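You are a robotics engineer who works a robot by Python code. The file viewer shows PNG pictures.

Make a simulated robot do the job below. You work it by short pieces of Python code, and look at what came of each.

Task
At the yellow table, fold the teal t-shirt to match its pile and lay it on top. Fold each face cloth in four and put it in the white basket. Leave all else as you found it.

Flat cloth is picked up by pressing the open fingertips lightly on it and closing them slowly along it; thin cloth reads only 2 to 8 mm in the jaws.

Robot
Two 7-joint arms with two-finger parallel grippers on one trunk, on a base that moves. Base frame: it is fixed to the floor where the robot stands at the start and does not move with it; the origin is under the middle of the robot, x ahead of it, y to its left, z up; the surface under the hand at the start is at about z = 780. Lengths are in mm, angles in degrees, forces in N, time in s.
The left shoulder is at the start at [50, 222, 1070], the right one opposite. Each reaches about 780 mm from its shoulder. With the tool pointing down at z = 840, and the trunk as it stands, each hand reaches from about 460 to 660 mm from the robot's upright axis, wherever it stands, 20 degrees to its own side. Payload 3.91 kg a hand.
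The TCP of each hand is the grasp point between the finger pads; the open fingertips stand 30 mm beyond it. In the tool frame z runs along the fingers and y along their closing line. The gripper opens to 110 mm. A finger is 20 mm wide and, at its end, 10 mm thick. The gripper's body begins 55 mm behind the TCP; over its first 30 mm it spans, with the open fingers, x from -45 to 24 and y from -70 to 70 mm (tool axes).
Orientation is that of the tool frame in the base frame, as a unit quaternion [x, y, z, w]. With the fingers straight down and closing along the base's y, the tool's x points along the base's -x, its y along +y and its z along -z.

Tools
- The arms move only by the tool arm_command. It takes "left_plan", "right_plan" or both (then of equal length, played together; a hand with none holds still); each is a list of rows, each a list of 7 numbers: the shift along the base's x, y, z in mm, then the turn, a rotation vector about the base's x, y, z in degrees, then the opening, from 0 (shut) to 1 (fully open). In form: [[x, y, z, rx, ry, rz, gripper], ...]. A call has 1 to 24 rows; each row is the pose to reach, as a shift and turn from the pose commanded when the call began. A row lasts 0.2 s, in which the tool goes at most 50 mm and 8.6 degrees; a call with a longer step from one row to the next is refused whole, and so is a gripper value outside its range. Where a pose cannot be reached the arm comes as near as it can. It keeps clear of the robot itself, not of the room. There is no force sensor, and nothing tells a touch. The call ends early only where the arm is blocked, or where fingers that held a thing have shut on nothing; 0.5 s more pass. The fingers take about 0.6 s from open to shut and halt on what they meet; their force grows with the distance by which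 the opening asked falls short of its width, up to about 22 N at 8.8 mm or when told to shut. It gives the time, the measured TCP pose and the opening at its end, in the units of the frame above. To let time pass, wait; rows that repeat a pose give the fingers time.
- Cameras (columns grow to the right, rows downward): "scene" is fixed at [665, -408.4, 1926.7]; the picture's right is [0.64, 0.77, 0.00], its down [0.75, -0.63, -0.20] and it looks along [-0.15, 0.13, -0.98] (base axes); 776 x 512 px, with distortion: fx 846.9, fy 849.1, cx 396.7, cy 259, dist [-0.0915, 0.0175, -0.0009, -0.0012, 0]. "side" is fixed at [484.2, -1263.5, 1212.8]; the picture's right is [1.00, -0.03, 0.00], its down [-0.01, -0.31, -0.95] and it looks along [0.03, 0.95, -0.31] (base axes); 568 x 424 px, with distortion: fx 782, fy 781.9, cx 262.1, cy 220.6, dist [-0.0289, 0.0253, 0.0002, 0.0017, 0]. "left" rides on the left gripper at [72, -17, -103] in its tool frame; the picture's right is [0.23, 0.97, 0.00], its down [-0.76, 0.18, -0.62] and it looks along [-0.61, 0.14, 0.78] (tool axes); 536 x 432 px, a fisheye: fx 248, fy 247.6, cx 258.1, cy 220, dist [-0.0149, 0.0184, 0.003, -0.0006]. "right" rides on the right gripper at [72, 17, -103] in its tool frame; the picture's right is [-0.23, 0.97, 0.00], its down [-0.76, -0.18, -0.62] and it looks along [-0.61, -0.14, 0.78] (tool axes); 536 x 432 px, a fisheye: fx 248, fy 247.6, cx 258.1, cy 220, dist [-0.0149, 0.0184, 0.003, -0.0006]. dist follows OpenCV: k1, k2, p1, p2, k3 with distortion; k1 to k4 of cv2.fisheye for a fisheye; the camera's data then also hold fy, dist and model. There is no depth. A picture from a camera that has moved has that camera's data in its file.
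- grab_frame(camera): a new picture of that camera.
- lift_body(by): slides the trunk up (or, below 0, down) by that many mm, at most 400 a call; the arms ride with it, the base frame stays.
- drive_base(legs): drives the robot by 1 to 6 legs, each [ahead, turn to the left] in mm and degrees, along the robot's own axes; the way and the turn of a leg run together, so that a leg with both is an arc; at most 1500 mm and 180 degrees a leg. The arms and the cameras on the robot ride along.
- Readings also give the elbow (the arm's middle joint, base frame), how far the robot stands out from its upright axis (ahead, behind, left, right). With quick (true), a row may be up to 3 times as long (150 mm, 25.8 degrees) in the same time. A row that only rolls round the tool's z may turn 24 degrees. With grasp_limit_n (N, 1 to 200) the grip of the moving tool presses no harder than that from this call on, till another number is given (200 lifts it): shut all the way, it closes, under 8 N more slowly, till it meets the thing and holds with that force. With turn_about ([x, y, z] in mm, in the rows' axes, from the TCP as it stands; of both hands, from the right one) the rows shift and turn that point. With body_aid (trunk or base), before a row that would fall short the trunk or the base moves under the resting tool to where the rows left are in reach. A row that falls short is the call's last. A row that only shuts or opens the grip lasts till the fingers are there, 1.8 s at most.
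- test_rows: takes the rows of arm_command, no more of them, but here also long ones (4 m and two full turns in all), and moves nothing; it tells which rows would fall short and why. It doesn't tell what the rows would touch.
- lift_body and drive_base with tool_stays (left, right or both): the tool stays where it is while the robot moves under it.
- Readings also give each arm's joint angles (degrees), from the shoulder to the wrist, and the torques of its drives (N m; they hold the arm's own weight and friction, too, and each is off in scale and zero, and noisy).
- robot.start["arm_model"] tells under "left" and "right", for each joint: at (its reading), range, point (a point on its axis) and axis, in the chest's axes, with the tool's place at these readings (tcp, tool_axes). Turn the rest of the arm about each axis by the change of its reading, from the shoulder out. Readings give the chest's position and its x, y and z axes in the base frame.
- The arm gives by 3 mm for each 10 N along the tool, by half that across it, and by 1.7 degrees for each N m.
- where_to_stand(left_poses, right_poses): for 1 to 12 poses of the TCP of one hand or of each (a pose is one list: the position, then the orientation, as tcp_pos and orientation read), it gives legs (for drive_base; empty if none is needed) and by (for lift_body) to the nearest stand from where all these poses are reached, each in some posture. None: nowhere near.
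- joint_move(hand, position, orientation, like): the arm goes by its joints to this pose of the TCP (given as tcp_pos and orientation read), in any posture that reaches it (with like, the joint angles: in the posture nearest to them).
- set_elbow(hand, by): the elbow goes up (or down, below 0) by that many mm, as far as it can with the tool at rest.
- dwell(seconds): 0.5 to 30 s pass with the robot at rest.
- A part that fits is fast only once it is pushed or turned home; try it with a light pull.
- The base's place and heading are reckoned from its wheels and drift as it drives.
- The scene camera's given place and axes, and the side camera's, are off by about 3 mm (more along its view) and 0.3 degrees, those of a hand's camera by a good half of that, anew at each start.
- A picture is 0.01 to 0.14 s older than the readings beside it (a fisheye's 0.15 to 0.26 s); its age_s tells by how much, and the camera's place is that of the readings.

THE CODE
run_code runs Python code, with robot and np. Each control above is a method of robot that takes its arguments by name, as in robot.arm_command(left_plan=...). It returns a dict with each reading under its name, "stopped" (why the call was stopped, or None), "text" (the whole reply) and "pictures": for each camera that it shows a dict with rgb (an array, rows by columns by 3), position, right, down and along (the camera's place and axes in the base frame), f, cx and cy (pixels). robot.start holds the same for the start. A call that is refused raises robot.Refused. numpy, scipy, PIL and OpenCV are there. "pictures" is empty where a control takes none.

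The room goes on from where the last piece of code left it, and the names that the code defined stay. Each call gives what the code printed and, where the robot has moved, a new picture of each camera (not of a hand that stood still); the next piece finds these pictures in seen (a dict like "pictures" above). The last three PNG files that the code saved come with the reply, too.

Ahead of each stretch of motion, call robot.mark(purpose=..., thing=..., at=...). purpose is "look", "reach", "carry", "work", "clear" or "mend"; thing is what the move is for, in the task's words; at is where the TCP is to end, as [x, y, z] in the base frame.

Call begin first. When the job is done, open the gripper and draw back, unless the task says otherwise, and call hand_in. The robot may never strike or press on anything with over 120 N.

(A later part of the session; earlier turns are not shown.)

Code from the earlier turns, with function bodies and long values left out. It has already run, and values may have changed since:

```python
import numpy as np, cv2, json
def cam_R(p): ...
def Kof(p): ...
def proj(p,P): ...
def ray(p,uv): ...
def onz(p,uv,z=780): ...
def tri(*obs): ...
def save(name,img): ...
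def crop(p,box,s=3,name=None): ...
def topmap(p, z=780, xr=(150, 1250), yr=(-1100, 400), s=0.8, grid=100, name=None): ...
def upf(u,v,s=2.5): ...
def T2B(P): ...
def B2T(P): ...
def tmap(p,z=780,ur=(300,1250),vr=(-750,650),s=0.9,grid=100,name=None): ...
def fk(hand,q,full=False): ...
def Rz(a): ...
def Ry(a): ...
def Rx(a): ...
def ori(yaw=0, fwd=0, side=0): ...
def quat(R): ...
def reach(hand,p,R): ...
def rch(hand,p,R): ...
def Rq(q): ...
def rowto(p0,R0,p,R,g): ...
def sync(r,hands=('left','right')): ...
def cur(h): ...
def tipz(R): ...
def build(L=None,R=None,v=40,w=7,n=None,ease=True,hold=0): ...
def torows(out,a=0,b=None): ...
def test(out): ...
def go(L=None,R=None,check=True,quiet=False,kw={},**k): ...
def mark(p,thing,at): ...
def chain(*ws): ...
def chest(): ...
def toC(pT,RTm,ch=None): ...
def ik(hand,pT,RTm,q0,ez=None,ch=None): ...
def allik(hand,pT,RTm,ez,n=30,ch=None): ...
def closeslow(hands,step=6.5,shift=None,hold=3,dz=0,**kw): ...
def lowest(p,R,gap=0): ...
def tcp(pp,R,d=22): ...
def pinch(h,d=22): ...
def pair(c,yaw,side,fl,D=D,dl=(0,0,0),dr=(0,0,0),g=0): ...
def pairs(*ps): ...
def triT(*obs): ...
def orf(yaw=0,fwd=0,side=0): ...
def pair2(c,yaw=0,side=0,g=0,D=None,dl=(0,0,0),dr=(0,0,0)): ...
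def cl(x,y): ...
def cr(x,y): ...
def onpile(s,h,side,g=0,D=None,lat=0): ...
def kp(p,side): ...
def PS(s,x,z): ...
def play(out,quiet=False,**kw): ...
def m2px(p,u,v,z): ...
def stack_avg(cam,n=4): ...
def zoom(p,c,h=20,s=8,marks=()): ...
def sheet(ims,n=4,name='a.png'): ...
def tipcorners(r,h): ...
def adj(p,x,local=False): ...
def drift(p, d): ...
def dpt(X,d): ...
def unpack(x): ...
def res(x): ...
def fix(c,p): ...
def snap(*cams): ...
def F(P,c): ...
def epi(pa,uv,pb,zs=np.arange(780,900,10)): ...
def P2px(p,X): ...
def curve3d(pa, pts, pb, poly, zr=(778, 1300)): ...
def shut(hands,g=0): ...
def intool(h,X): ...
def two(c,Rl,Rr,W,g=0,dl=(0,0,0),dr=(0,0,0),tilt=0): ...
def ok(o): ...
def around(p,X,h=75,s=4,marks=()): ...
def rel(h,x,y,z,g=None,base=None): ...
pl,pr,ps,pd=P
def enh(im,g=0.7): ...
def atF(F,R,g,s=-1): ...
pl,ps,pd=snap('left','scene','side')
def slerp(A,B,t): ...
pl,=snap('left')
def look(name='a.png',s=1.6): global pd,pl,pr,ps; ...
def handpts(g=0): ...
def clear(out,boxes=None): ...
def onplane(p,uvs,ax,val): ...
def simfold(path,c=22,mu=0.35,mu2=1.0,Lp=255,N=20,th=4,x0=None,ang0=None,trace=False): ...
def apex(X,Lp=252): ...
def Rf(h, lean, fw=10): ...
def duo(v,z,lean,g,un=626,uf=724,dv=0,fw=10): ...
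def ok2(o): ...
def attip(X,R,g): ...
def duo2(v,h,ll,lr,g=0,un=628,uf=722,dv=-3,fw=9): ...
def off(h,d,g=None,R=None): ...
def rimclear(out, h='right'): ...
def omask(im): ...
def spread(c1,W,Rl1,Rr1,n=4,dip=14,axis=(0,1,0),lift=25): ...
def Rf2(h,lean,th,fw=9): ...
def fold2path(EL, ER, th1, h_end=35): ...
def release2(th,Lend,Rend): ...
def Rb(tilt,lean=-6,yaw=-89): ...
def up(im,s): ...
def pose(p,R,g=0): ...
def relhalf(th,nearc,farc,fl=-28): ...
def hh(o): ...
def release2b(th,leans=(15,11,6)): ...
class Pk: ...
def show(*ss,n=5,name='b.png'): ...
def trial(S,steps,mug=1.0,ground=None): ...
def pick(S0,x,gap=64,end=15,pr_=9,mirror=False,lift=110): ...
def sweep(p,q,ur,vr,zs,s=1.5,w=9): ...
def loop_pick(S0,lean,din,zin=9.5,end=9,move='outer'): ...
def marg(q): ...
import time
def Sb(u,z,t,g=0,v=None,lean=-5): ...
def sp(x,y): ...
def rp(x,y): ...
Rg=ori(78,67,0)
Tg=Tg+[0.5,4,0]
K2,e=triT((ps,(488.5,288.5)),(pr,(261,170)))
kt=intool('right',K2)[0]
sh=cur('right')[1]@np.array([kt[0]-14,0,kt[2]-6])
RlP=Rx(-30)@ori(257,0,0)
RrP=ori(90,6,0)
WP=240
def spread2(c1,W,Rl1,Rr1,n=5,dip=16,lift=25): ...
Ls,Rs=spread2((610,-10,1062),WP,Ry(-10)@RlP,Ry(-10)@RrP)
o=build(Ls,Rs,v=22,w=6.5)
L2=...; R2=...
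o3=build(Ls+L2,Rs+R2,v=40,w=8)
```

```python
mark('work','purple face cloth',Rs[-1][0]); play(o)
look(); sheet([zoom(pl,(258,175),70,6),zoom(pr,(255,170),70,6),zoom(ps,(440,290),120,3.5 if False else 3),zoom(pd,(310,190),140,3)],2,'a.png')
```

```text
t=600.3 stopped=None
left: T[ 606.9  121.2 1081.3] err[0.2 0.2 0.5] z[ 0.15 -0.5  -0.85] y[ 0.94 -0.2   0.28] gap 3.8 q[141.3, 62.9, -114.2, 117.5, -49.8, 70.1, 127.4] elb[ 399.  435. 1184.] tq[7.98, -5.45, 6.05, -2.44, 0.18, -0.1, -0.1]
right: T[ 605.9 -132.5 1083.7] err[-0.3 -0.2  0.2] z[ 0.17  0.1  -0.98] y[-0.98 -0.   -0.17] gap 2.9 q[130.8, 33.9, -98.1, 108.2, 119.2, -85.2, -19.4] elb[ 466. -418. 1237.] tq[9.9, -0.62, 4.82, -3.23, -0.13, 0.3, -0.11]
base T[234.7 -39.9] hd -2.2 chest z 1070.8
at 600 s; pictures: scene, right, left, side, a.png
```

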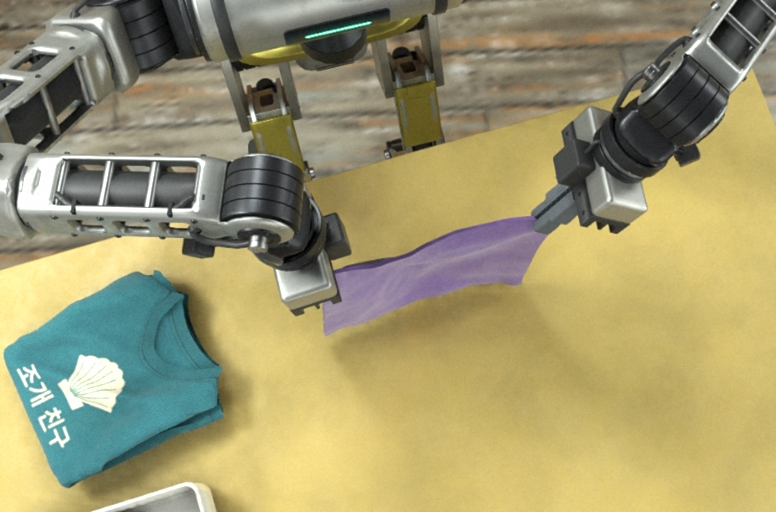

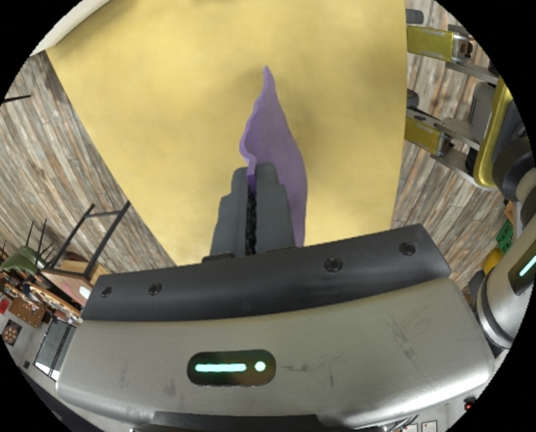

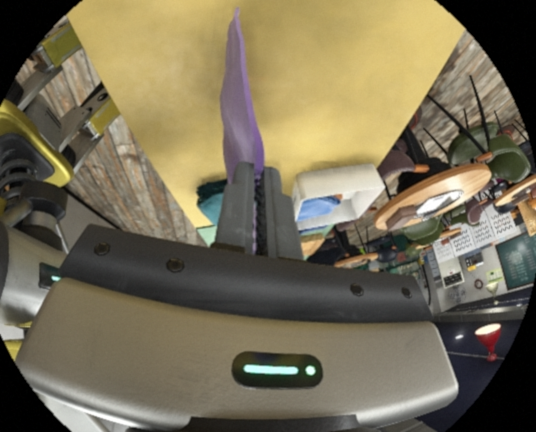

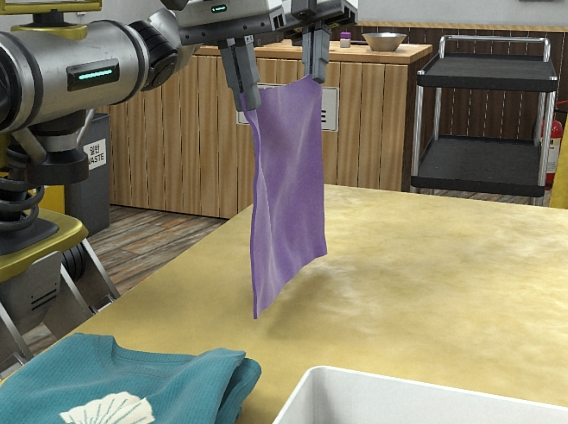

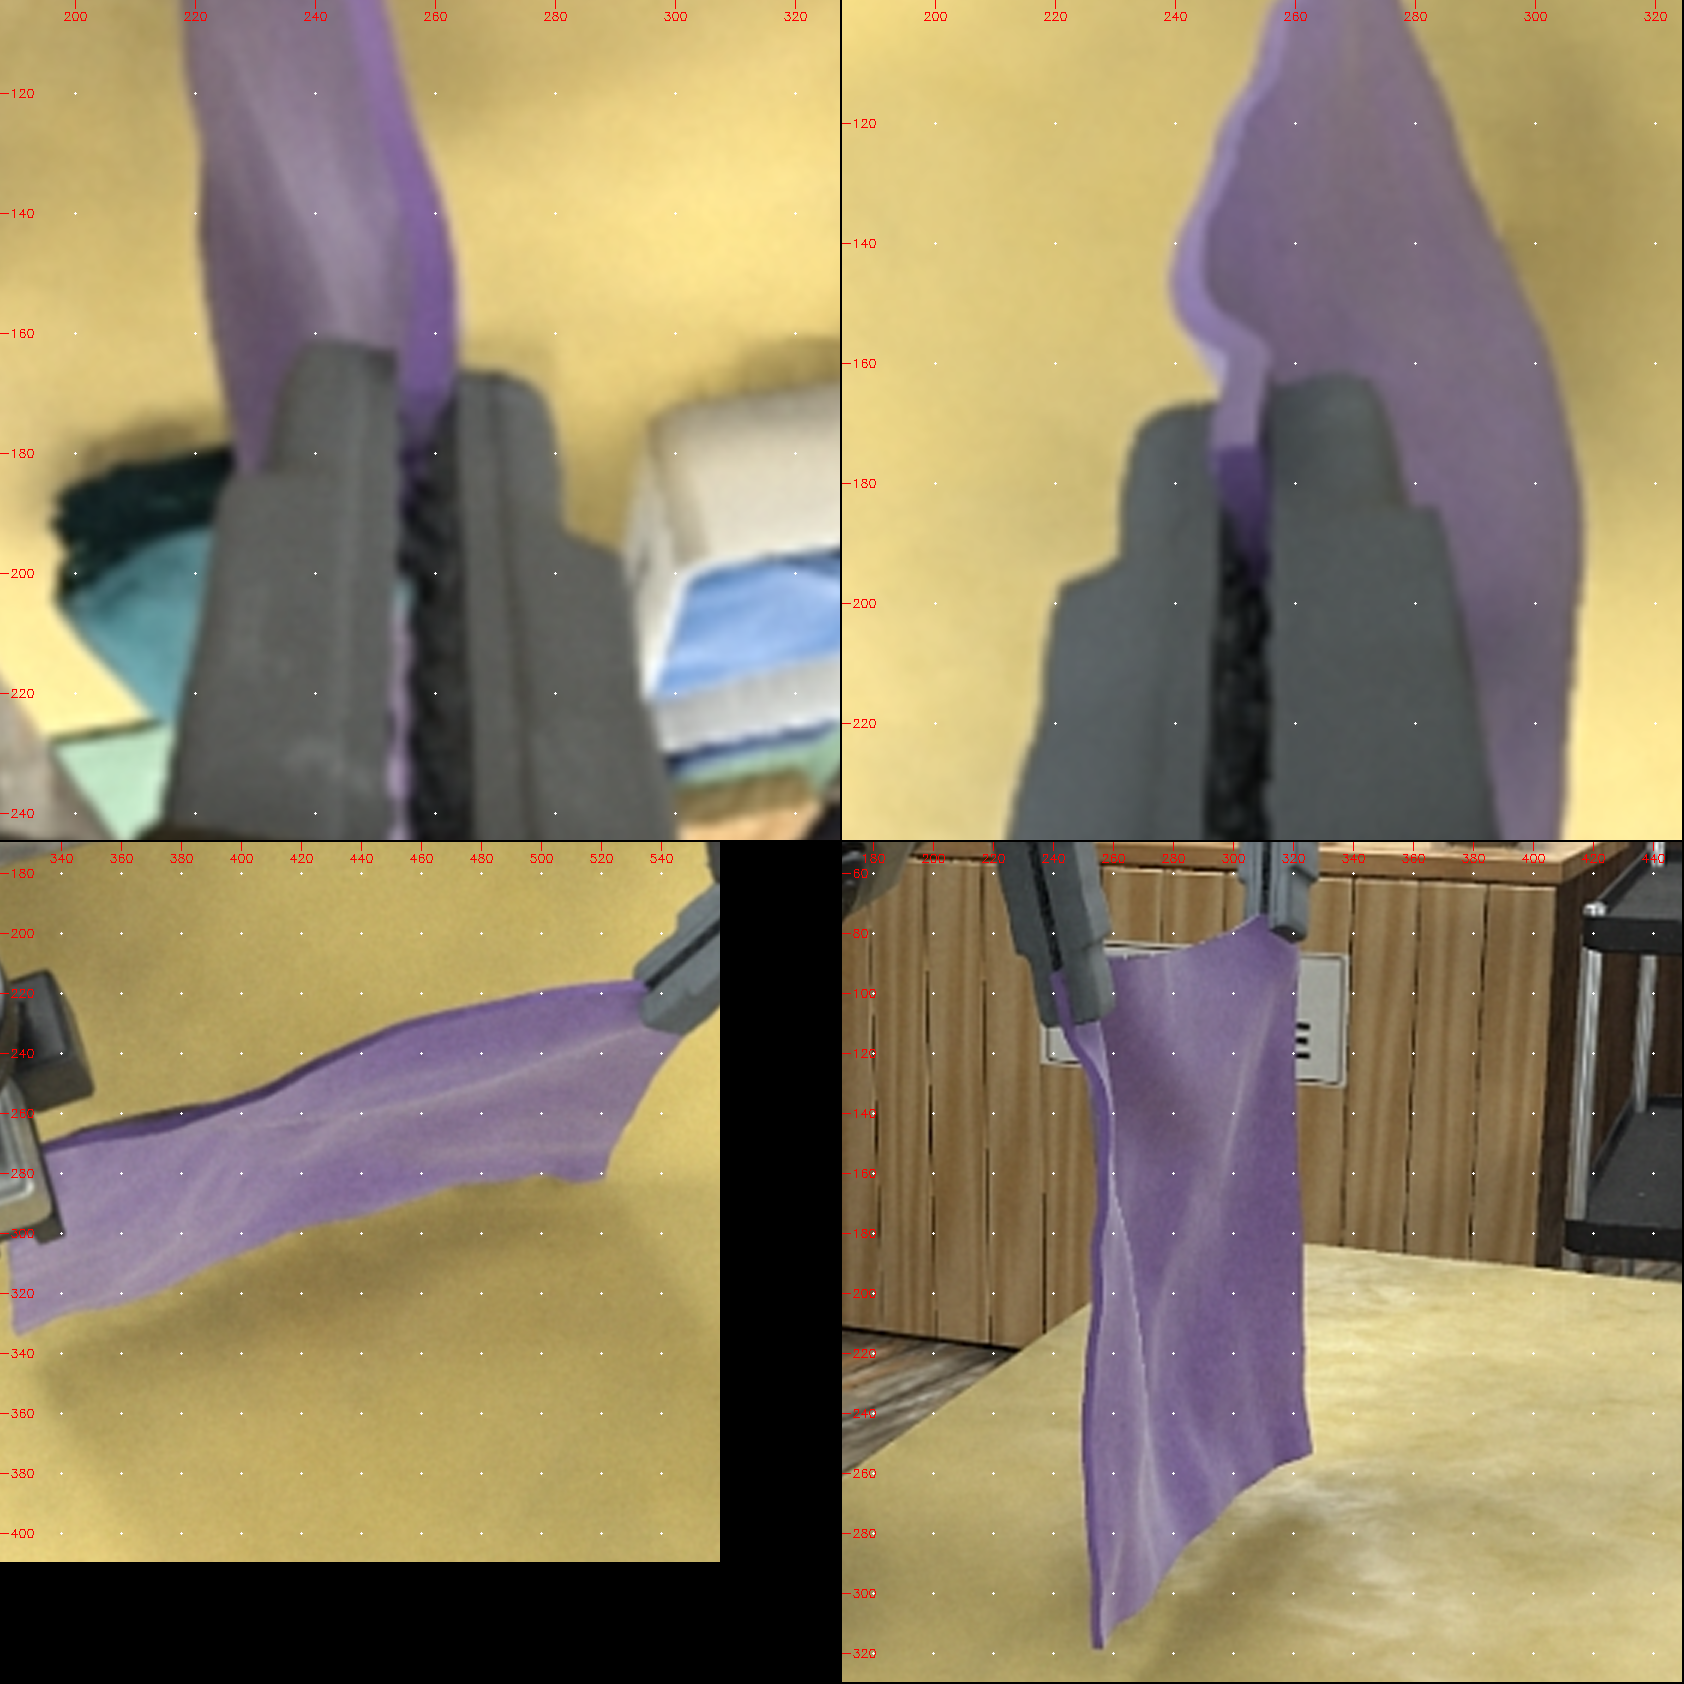

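```python
print(triT((ps,(325.5,334)),(pd,(255,318.5)),(pr,(266.5,66))))
print(triT((ps,(521,282.5)),(pd,(326.5,253.5)),(pl,(238,7))))
print(pinch('left'),pinch('right'))
```

```text
(array([ 626.8, -153.8,  803.2]), [[0.9, 0.2], [0.5, -0.5], [0.5, -1.2]])
(array([633.8, 119.3, 793.7]), [[0.6, 1.1], [0.4, -0.1], [-1.7, 0.6]])
[ 610.  110. 1062.] [ 610. -130. 1062.]
at 600 s; pictures: none, as the robot has not moved
```

```python
def hemx():
    p=snap('side')[0]; a=p['rgb'][285:312,225:300].astype(int); m=(a[...,2]>a[...,1]+10)&(a[...,0]>a[...,1])
    xs=np.where(m.any(0))[0]; return 225+xs.min() if len(xs) else None
out=[]
for i in range(12):
    out.append(hemx()); time.sleep(0.2)
print(out, P2px(pd,np.array([[610,-150,815.],[630,-150,815.]])).round())
```

```text
[np.int64(251), np.int64(251), np.int64(251), np.int64(251), np.int64(251), np.int64(251), np.int64(251), np.int64(251), np.int64(251), np.int64(251), np.int64(251), np.int64(251)] [[244. 306.]
 [259. 308.]]
at 602 s; pictures: none, as the robot has not moved
```

```python
Ls,Rs=pairs(*[two((u,-10,z),RlP,RrP,W,tilt=10,dl=(0,0,4),dr=(0,0,-4)) for u,z,W in((614,1045,240),(636,1033,241),(668,1017,241),(707,983,242),(750,937,242))])
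o=build(Ls,Rs,v=20,w=4); print(ok2(o),len(o['left']))
mark('work','purple face cloth',Rs[-1][0]); play(o)
look(); sheet([zoom(pl,(258,175),40,10),zoom(pr,(255,170),40,10),up(ps['rgb'][240:440,300:600],3),up(pd['rgb'][150:360,220:440],4)],2,'a.png')
```

```text
(True, '12 rows: every row is in reach') 12
t=605.3 stopped=None
left: T[747.1 122.3 959.5] err[ 0.4  0.3 -0.3] z[ 0.15 -0.5  -0.85] y[ 0.94 -0.19  0.28] gap 3.8 q[116.8, 48.8, -118.4, 92.6, -53.1, 56.3, 107.3] elb[ 487.  387. 1156.] tq[13.5, -2.66, 6.96, -1.29, 0.21, -0.16, -0.03]
right: T[ 746.8 -133.7  953.6] err[ 0.6 -0.4 -0.9] z[ 0.17  0.11 -0.98] y[-0.99 -0.   -0.17] gap 2.9 q[110.9, 24.5, -107.4, 85.1, 105.0, -73.1, -35.1] elb[ 532. -377. 1164.] tq[14.66, 0.31, 5.65, -1.73, -0.16, 0.28, -0.11]
base T[234.7 -39.9] hd -2.2 chest z 1070.5
at 605 s; pictures: scene, right, left, side, a.png
```

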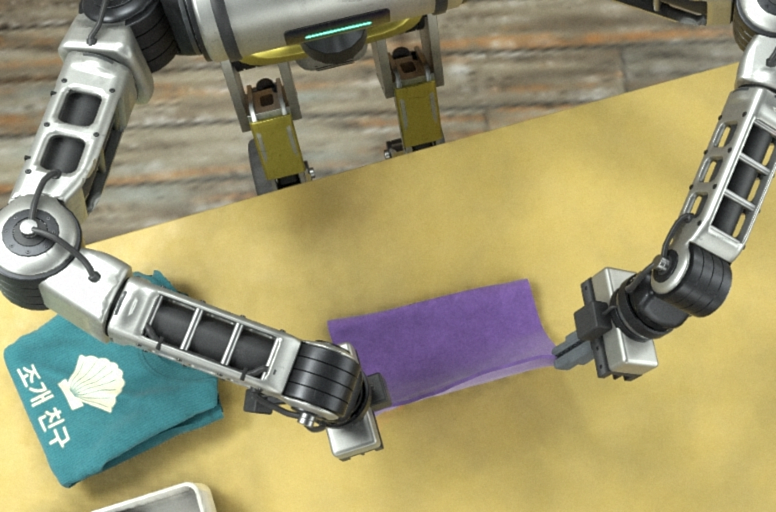

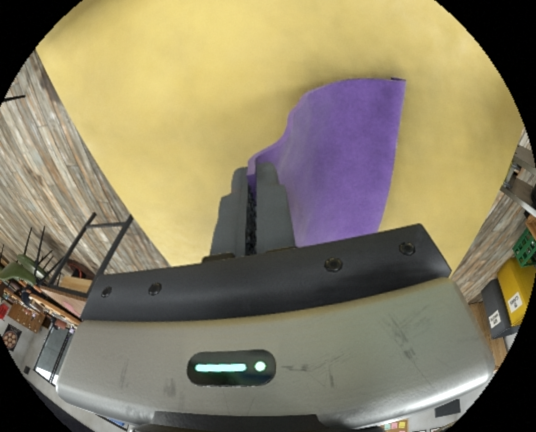

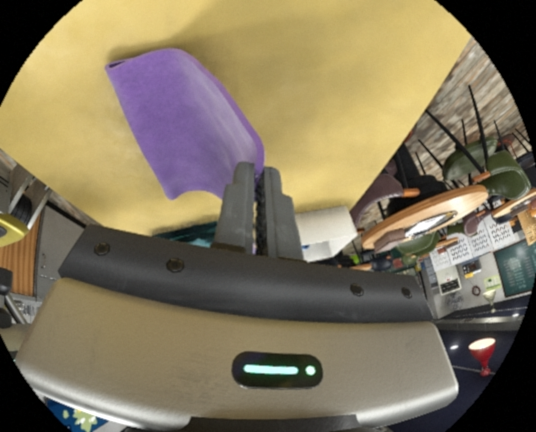

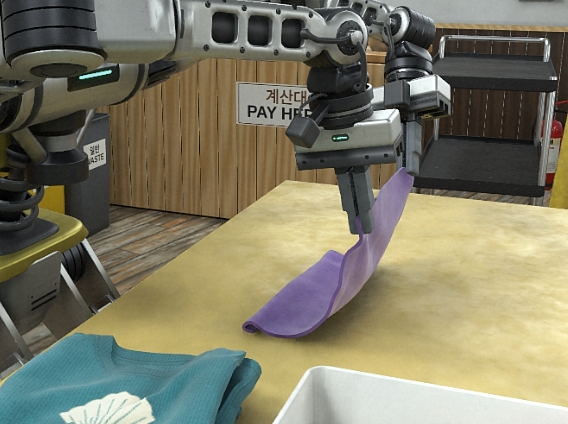

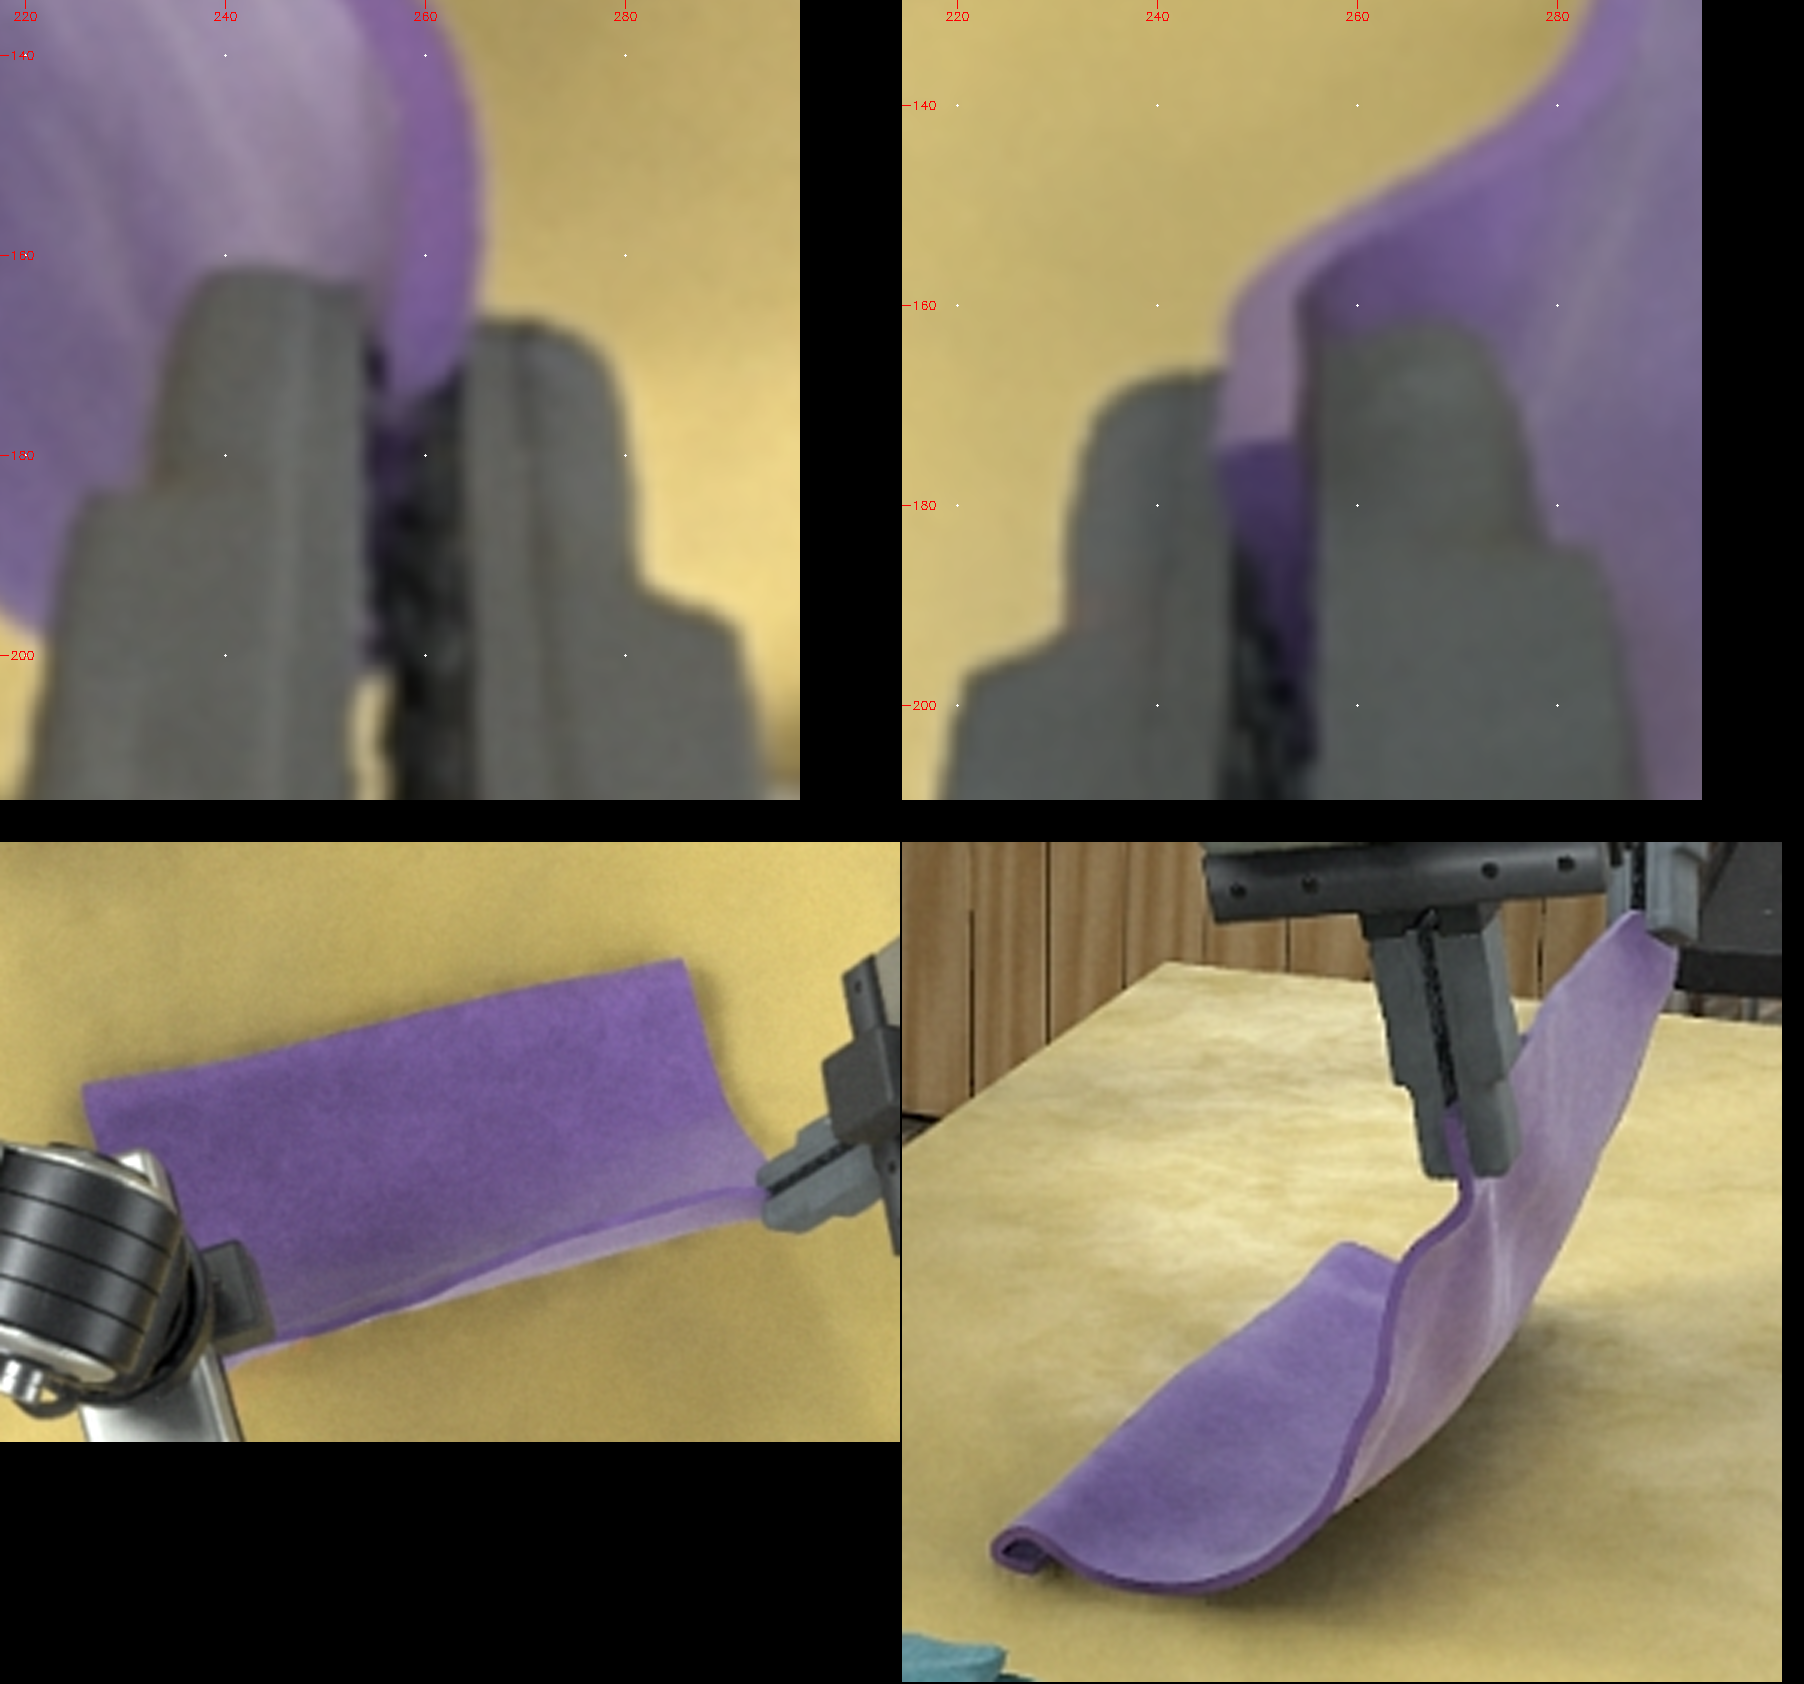

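```python
Ls,Rs=pairs(*[two((u,-10,z),RlP,RrP,242,tilt=10,dl=(0,0,4),dr=(0,0,-4)) for u,z in((772,950),(797,950))])
o=build(Ls,Rs,v=14,w=4); print(ok2(o),len(o['left']))
mark('mend','purple face cloth',Rs[-1][0]); play(o,True)
look(); sheet([up(ps['rgb'][250:450,300:600],3),up(pd['rgb'][160:360,230:460],4)],2,'a.png')
```

```text
(True, '6 rows: every row is in reach') 6
at 607 s; pictures: scene, right, left, side, a.png
```

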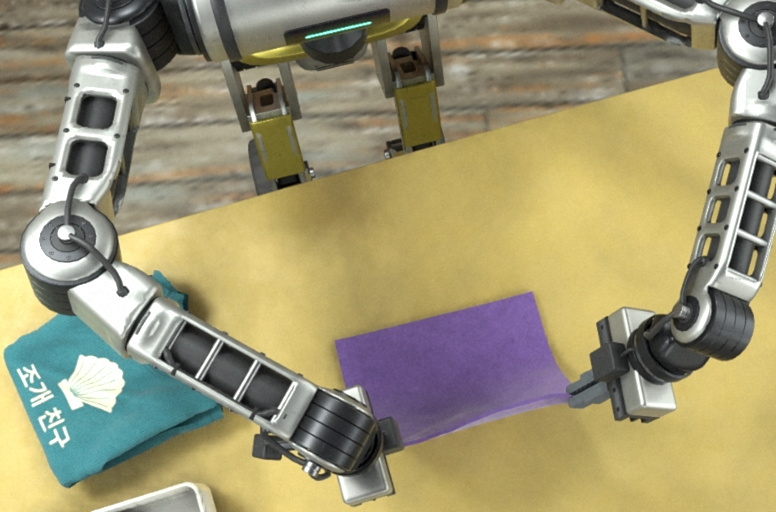

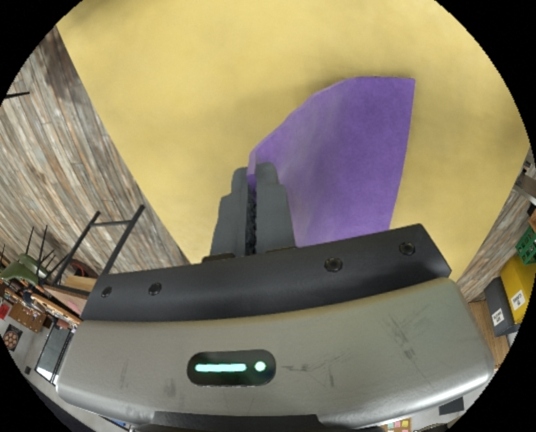

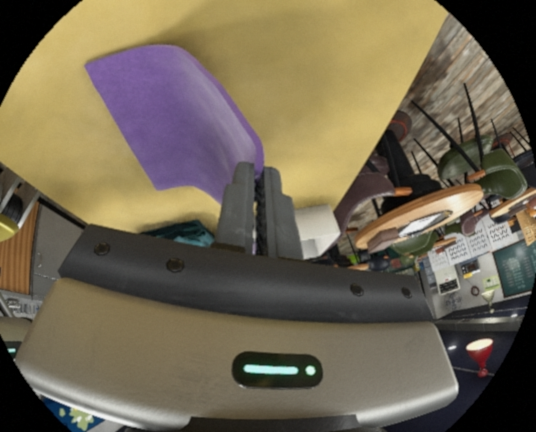

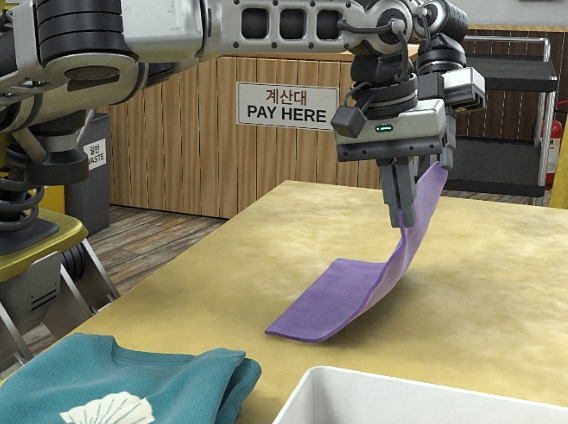

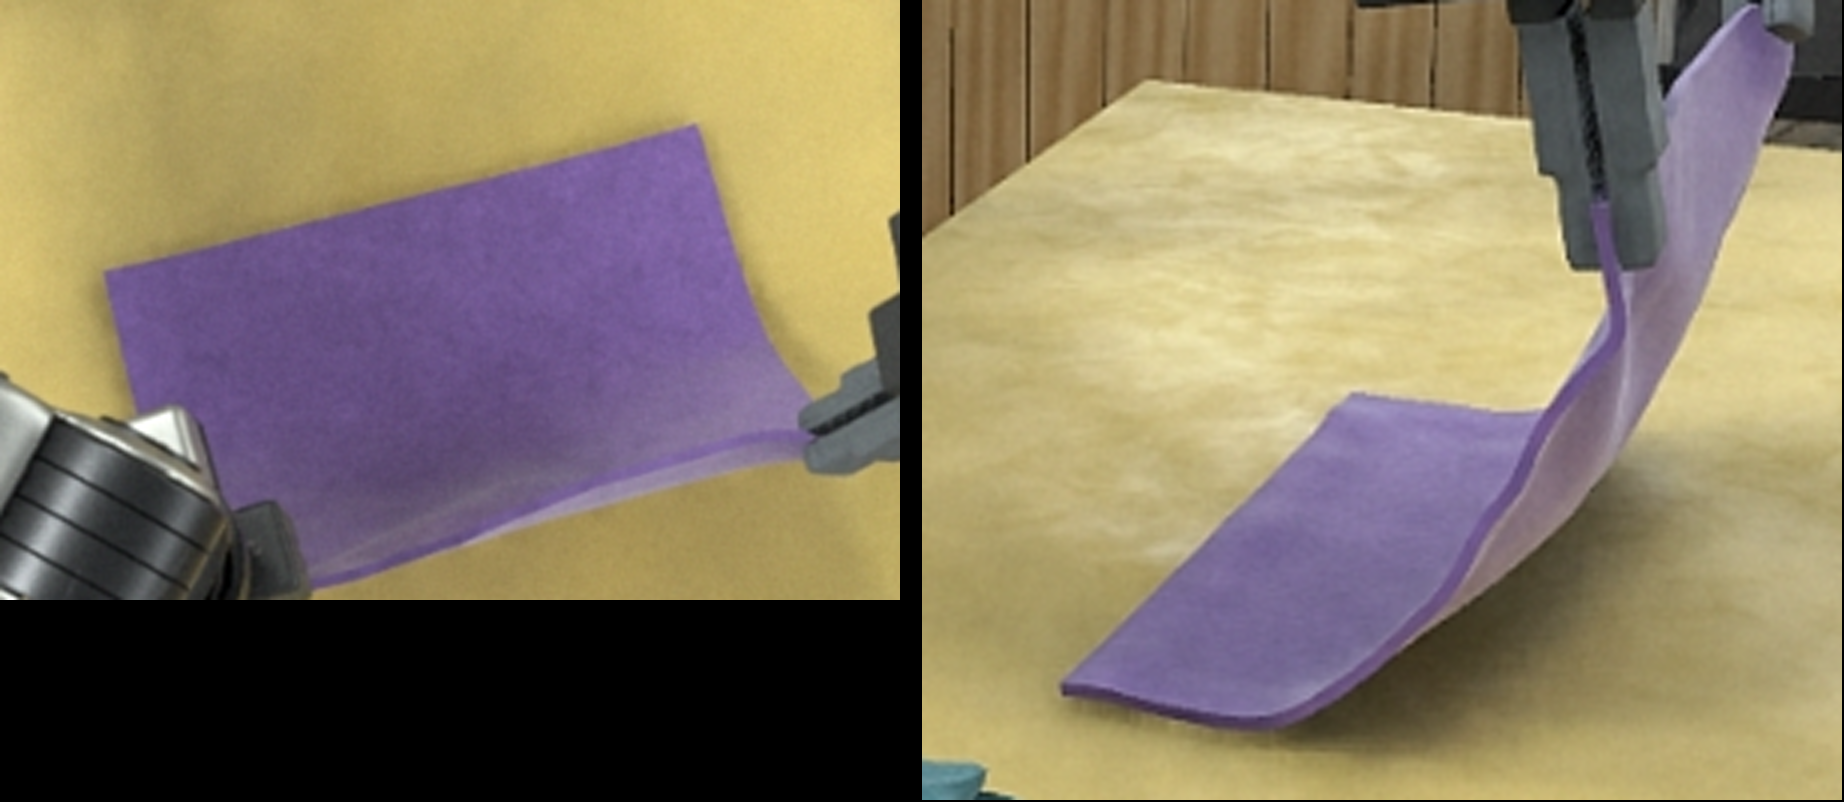

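```python
hR,e=triT((ps,(334.7,340.2)),(pd,(265,331.5)),(pr,(415,79))); print(hR,e)
hL,e=triT((ps,(532,291.3)),(pd,(337.5,258.3)),(pl,(85,64))); print(hL,e)
print(onplane(ps,[(334.7,340.2),(532,291.3)],2,785).round(1))
ev=(hL-hR); ev[2]=0; Lh=np.linalg.norm(ev); ev/=Lh; eu=np.array([ev[1],-ev[0],0]); th=np.degrees(np.arctan2(eu[1],eu[0])); print(Lh,th)
print((pinch('right')-hR)@ev,(hL-pinch('left'))@ev)
```

```text
[ 635.7 -145.2  783. ] [[0.8, 0.3], [-0.2, -0.2], [0.3, -0.8]]
[647.8 132.4 781.9] [[0.5, 0.7], [0.4, 0.7], [-1.7, 1.3]]
[[ 635.4 -146.   785. ]
 [ 647.1  131.4  785. ]]
277.8635816367449 -2.495822684774711
21.210588178859755 14.882554869699252
at 607 s; pictures: none, as the robot has not moved
```

```python
hR=np.array([635.6,-145.5,0]); hL=np.array([647.5,132,0]); Z=Rz(th)
def foldpose(dR,dL,zR,zL,t,W):
    pR=hR+eu*dR+ev*(138.2-W/2); pL=hR+eu*dL+ev*(138.2+W/2); pR[2]=zR; pL[2]=zL
    return pose(pL,Z@Ry(-t)@RlP),pose(pR,Z@Ry(-t)@RrP)
Ls,Rs=pairs(foldpose(132,132,930,937,11,243),foldpose(85,82,872,877,20,244),foldpose(25,19,808,808,30,245))
o=build(Ls,Rs,v=20,w=4); print(ok2(o),clear(o),len(o['left']))
mark('work','purple face cloth',Rs[-1][0]); play(o)
look(); sheet([zoom(pl,(258,165),70,6),zoom(pr,(255,170),70,6),up(ps['rgb'][260:460,310:600],3),up(pd['rgb'][200:370,230:450],4)],2,'a.png')
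```

```text
(True, '13 rows: every row is in reach') {'left': {'tipz': 793, 'bodyz': 817, 'pile': 382, 'basket': 441}, 'right': {'tipz': 795, 'bodyz': 837, 'pile': 59, 'basket': 155}} 13
t=610.6 stopped=None
left: T[656.5 125.3 825. ] err[-0.4 -0.3  0.5] z[ 0.41 -0.52 -0.75] y[ 0.78 -0.23  0.59] gap 3.8 q[98.0, 67.0, -122.1, 124.0, -114.4, 27.3, 135.8] elb[ 431.  445. 1080.] tq[9.69, -1.35, 6.2, 0.8, -0.1, -0.26, -0.21]
right: T[ 649.7 -133.2  826.9] err[-0.6 -0.4 -0. ] z[ 0.5   0.09 -0.86] y[-0.86  0.04 -0.5 ] gap 2.9 q[104.9, 29.1, -123.5, 123.4, 51.7, -60.4, 17.6] elb[ 531. -401. 1130.] tq[11.08, -0.53, 5.08, -0.2, -0.37, -0.14, -0.12]
base T[234.7 -39.9] hd -2.2 chest z 1071.8
at 611 s; pictures: scene, right, left, side, a.png
```

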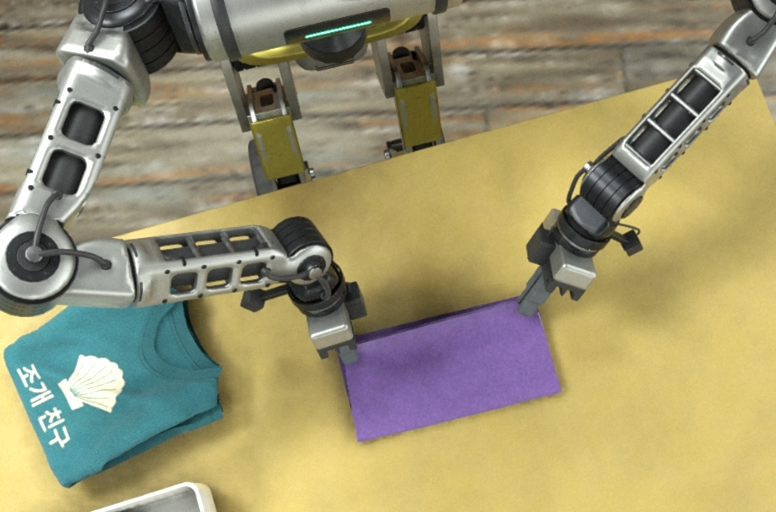

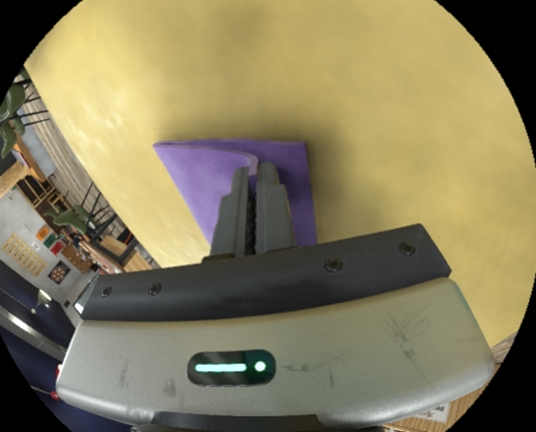

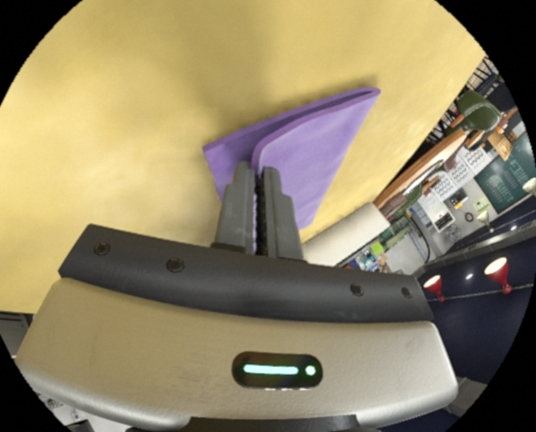

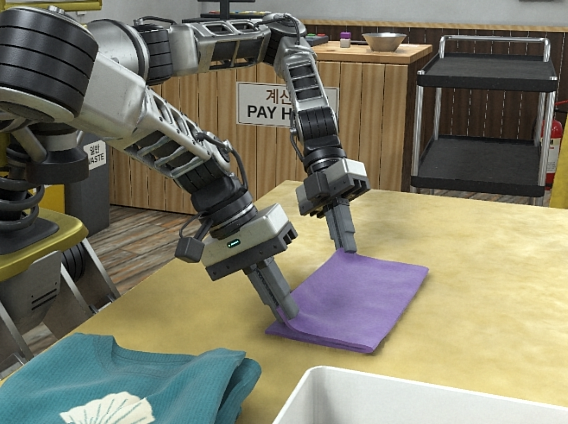

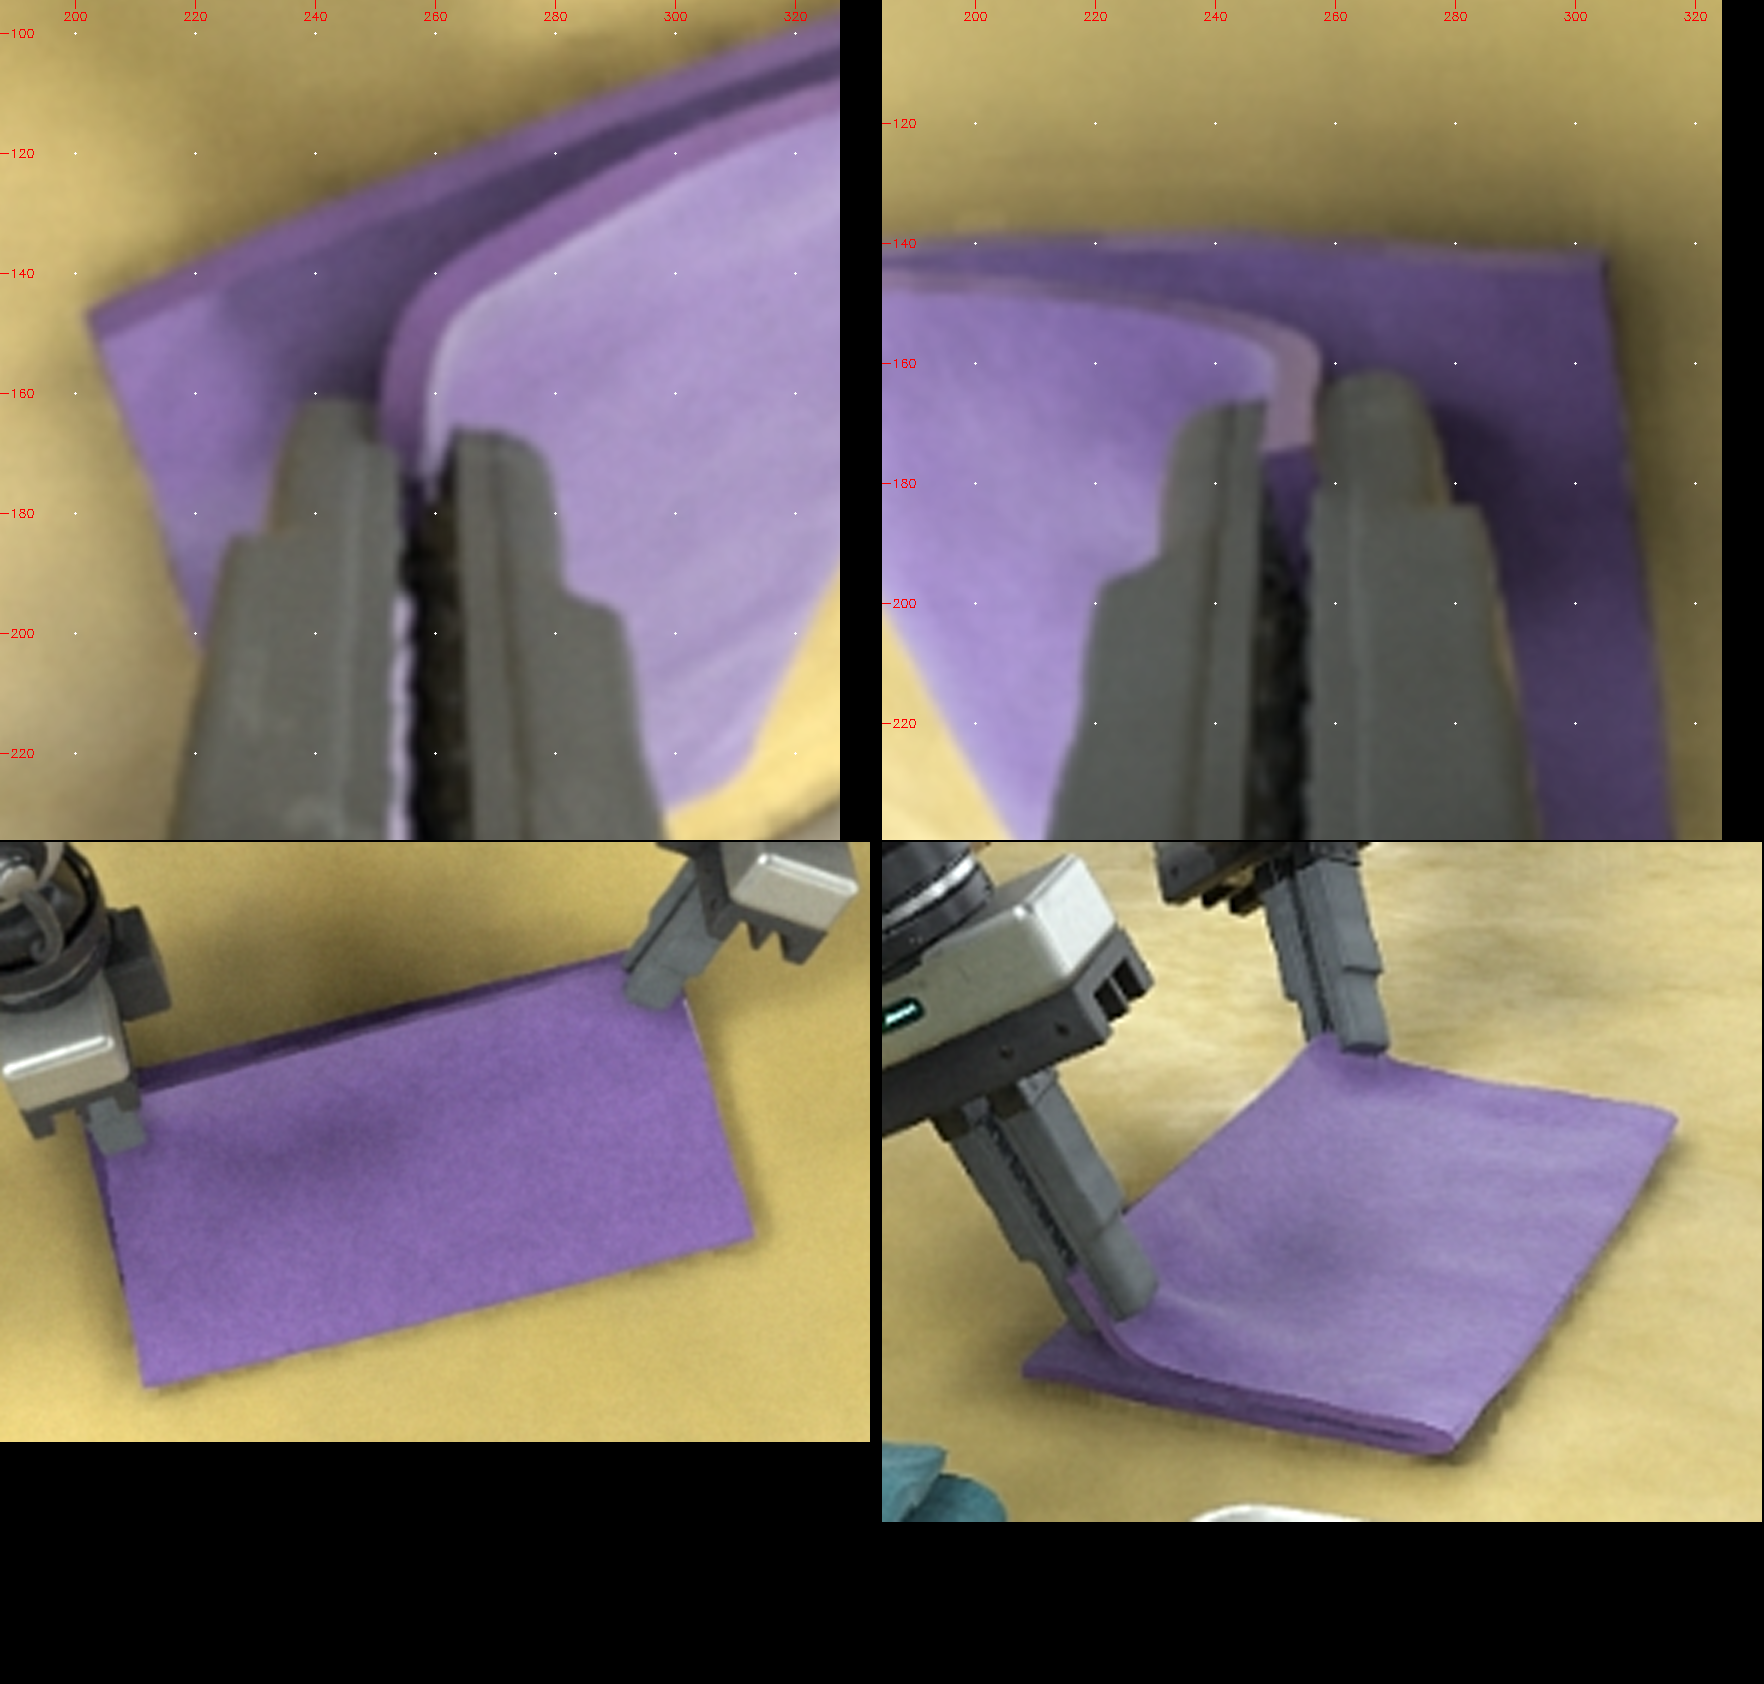

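```python
F=onplane(ps,[(310+144/3,260+(1386-842)/3),(310+753/3,260+(1238-842)/3)],2,787); print(F.round(1),(F-hR)@eu,(F-hR)@ev)
print(onplane(pl,[(202,147)],2,784).round(1),onplane(pr,[(305,142)],2,784).round(1))
p=pinch('left'); A0=cur('left')[1]
Ls=[rel('left',0,0,-6,20),rel('left',0,0,-45,26)]; Rs=[rel('right',0,0,-6,20),rel('right',0,0,-45,26)]
o1=build(Ls,Rs,v=14); print(ok2(o1),clear(o1))
```

```text
[[ 773.3 -152.4  787. ]
 [ 788.3  126.3  787. ]] [137.87936354 140.74573808] [ -0.91375304 278.15707021]
[[649.7 139.1 784. ]] [[ 634.7 -146.   784. ]]
(True, '5 rows: every row is in reach') {'left': {'tipz': 792, 'bodyz': 822, 'pile': 385, 'basket': 453}, 'right': {'tipz': 795, 'bodyz': 842, 'pile': 60, 'basket': 174}}
at 611 s; pictures: scene, side
```

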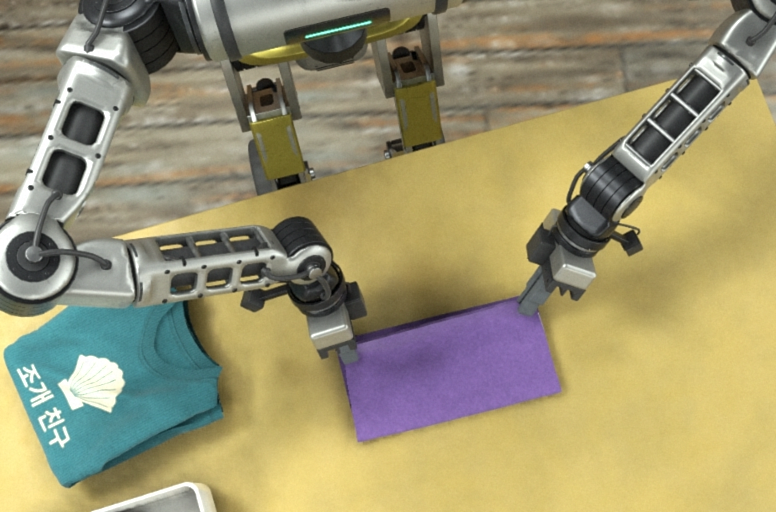

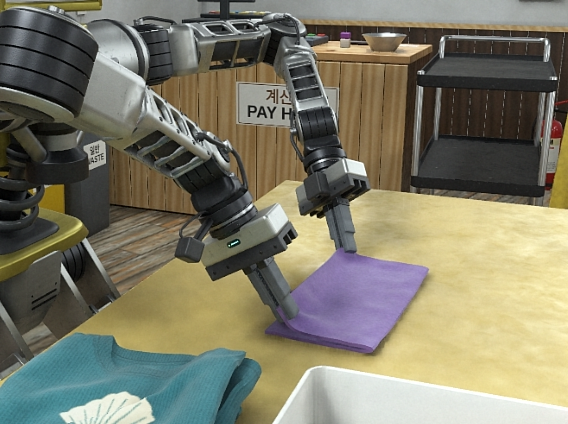

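```python
mark('clear','purple face cloth',Rs[1][0]); play(o1,True)
look(); tmap(ps,789,(600,830),(-200,190),s=4,grid=20,name='a.png'); sheet([zoom(pl,(258,150),70,6),zoom(pr,(240,150),70,6),up(pd['rgb'][220:370,240:450],4)],2,'b.png')
```

```text
at 612 s; pictures: scene, right, left, side, a.png, b.png
```

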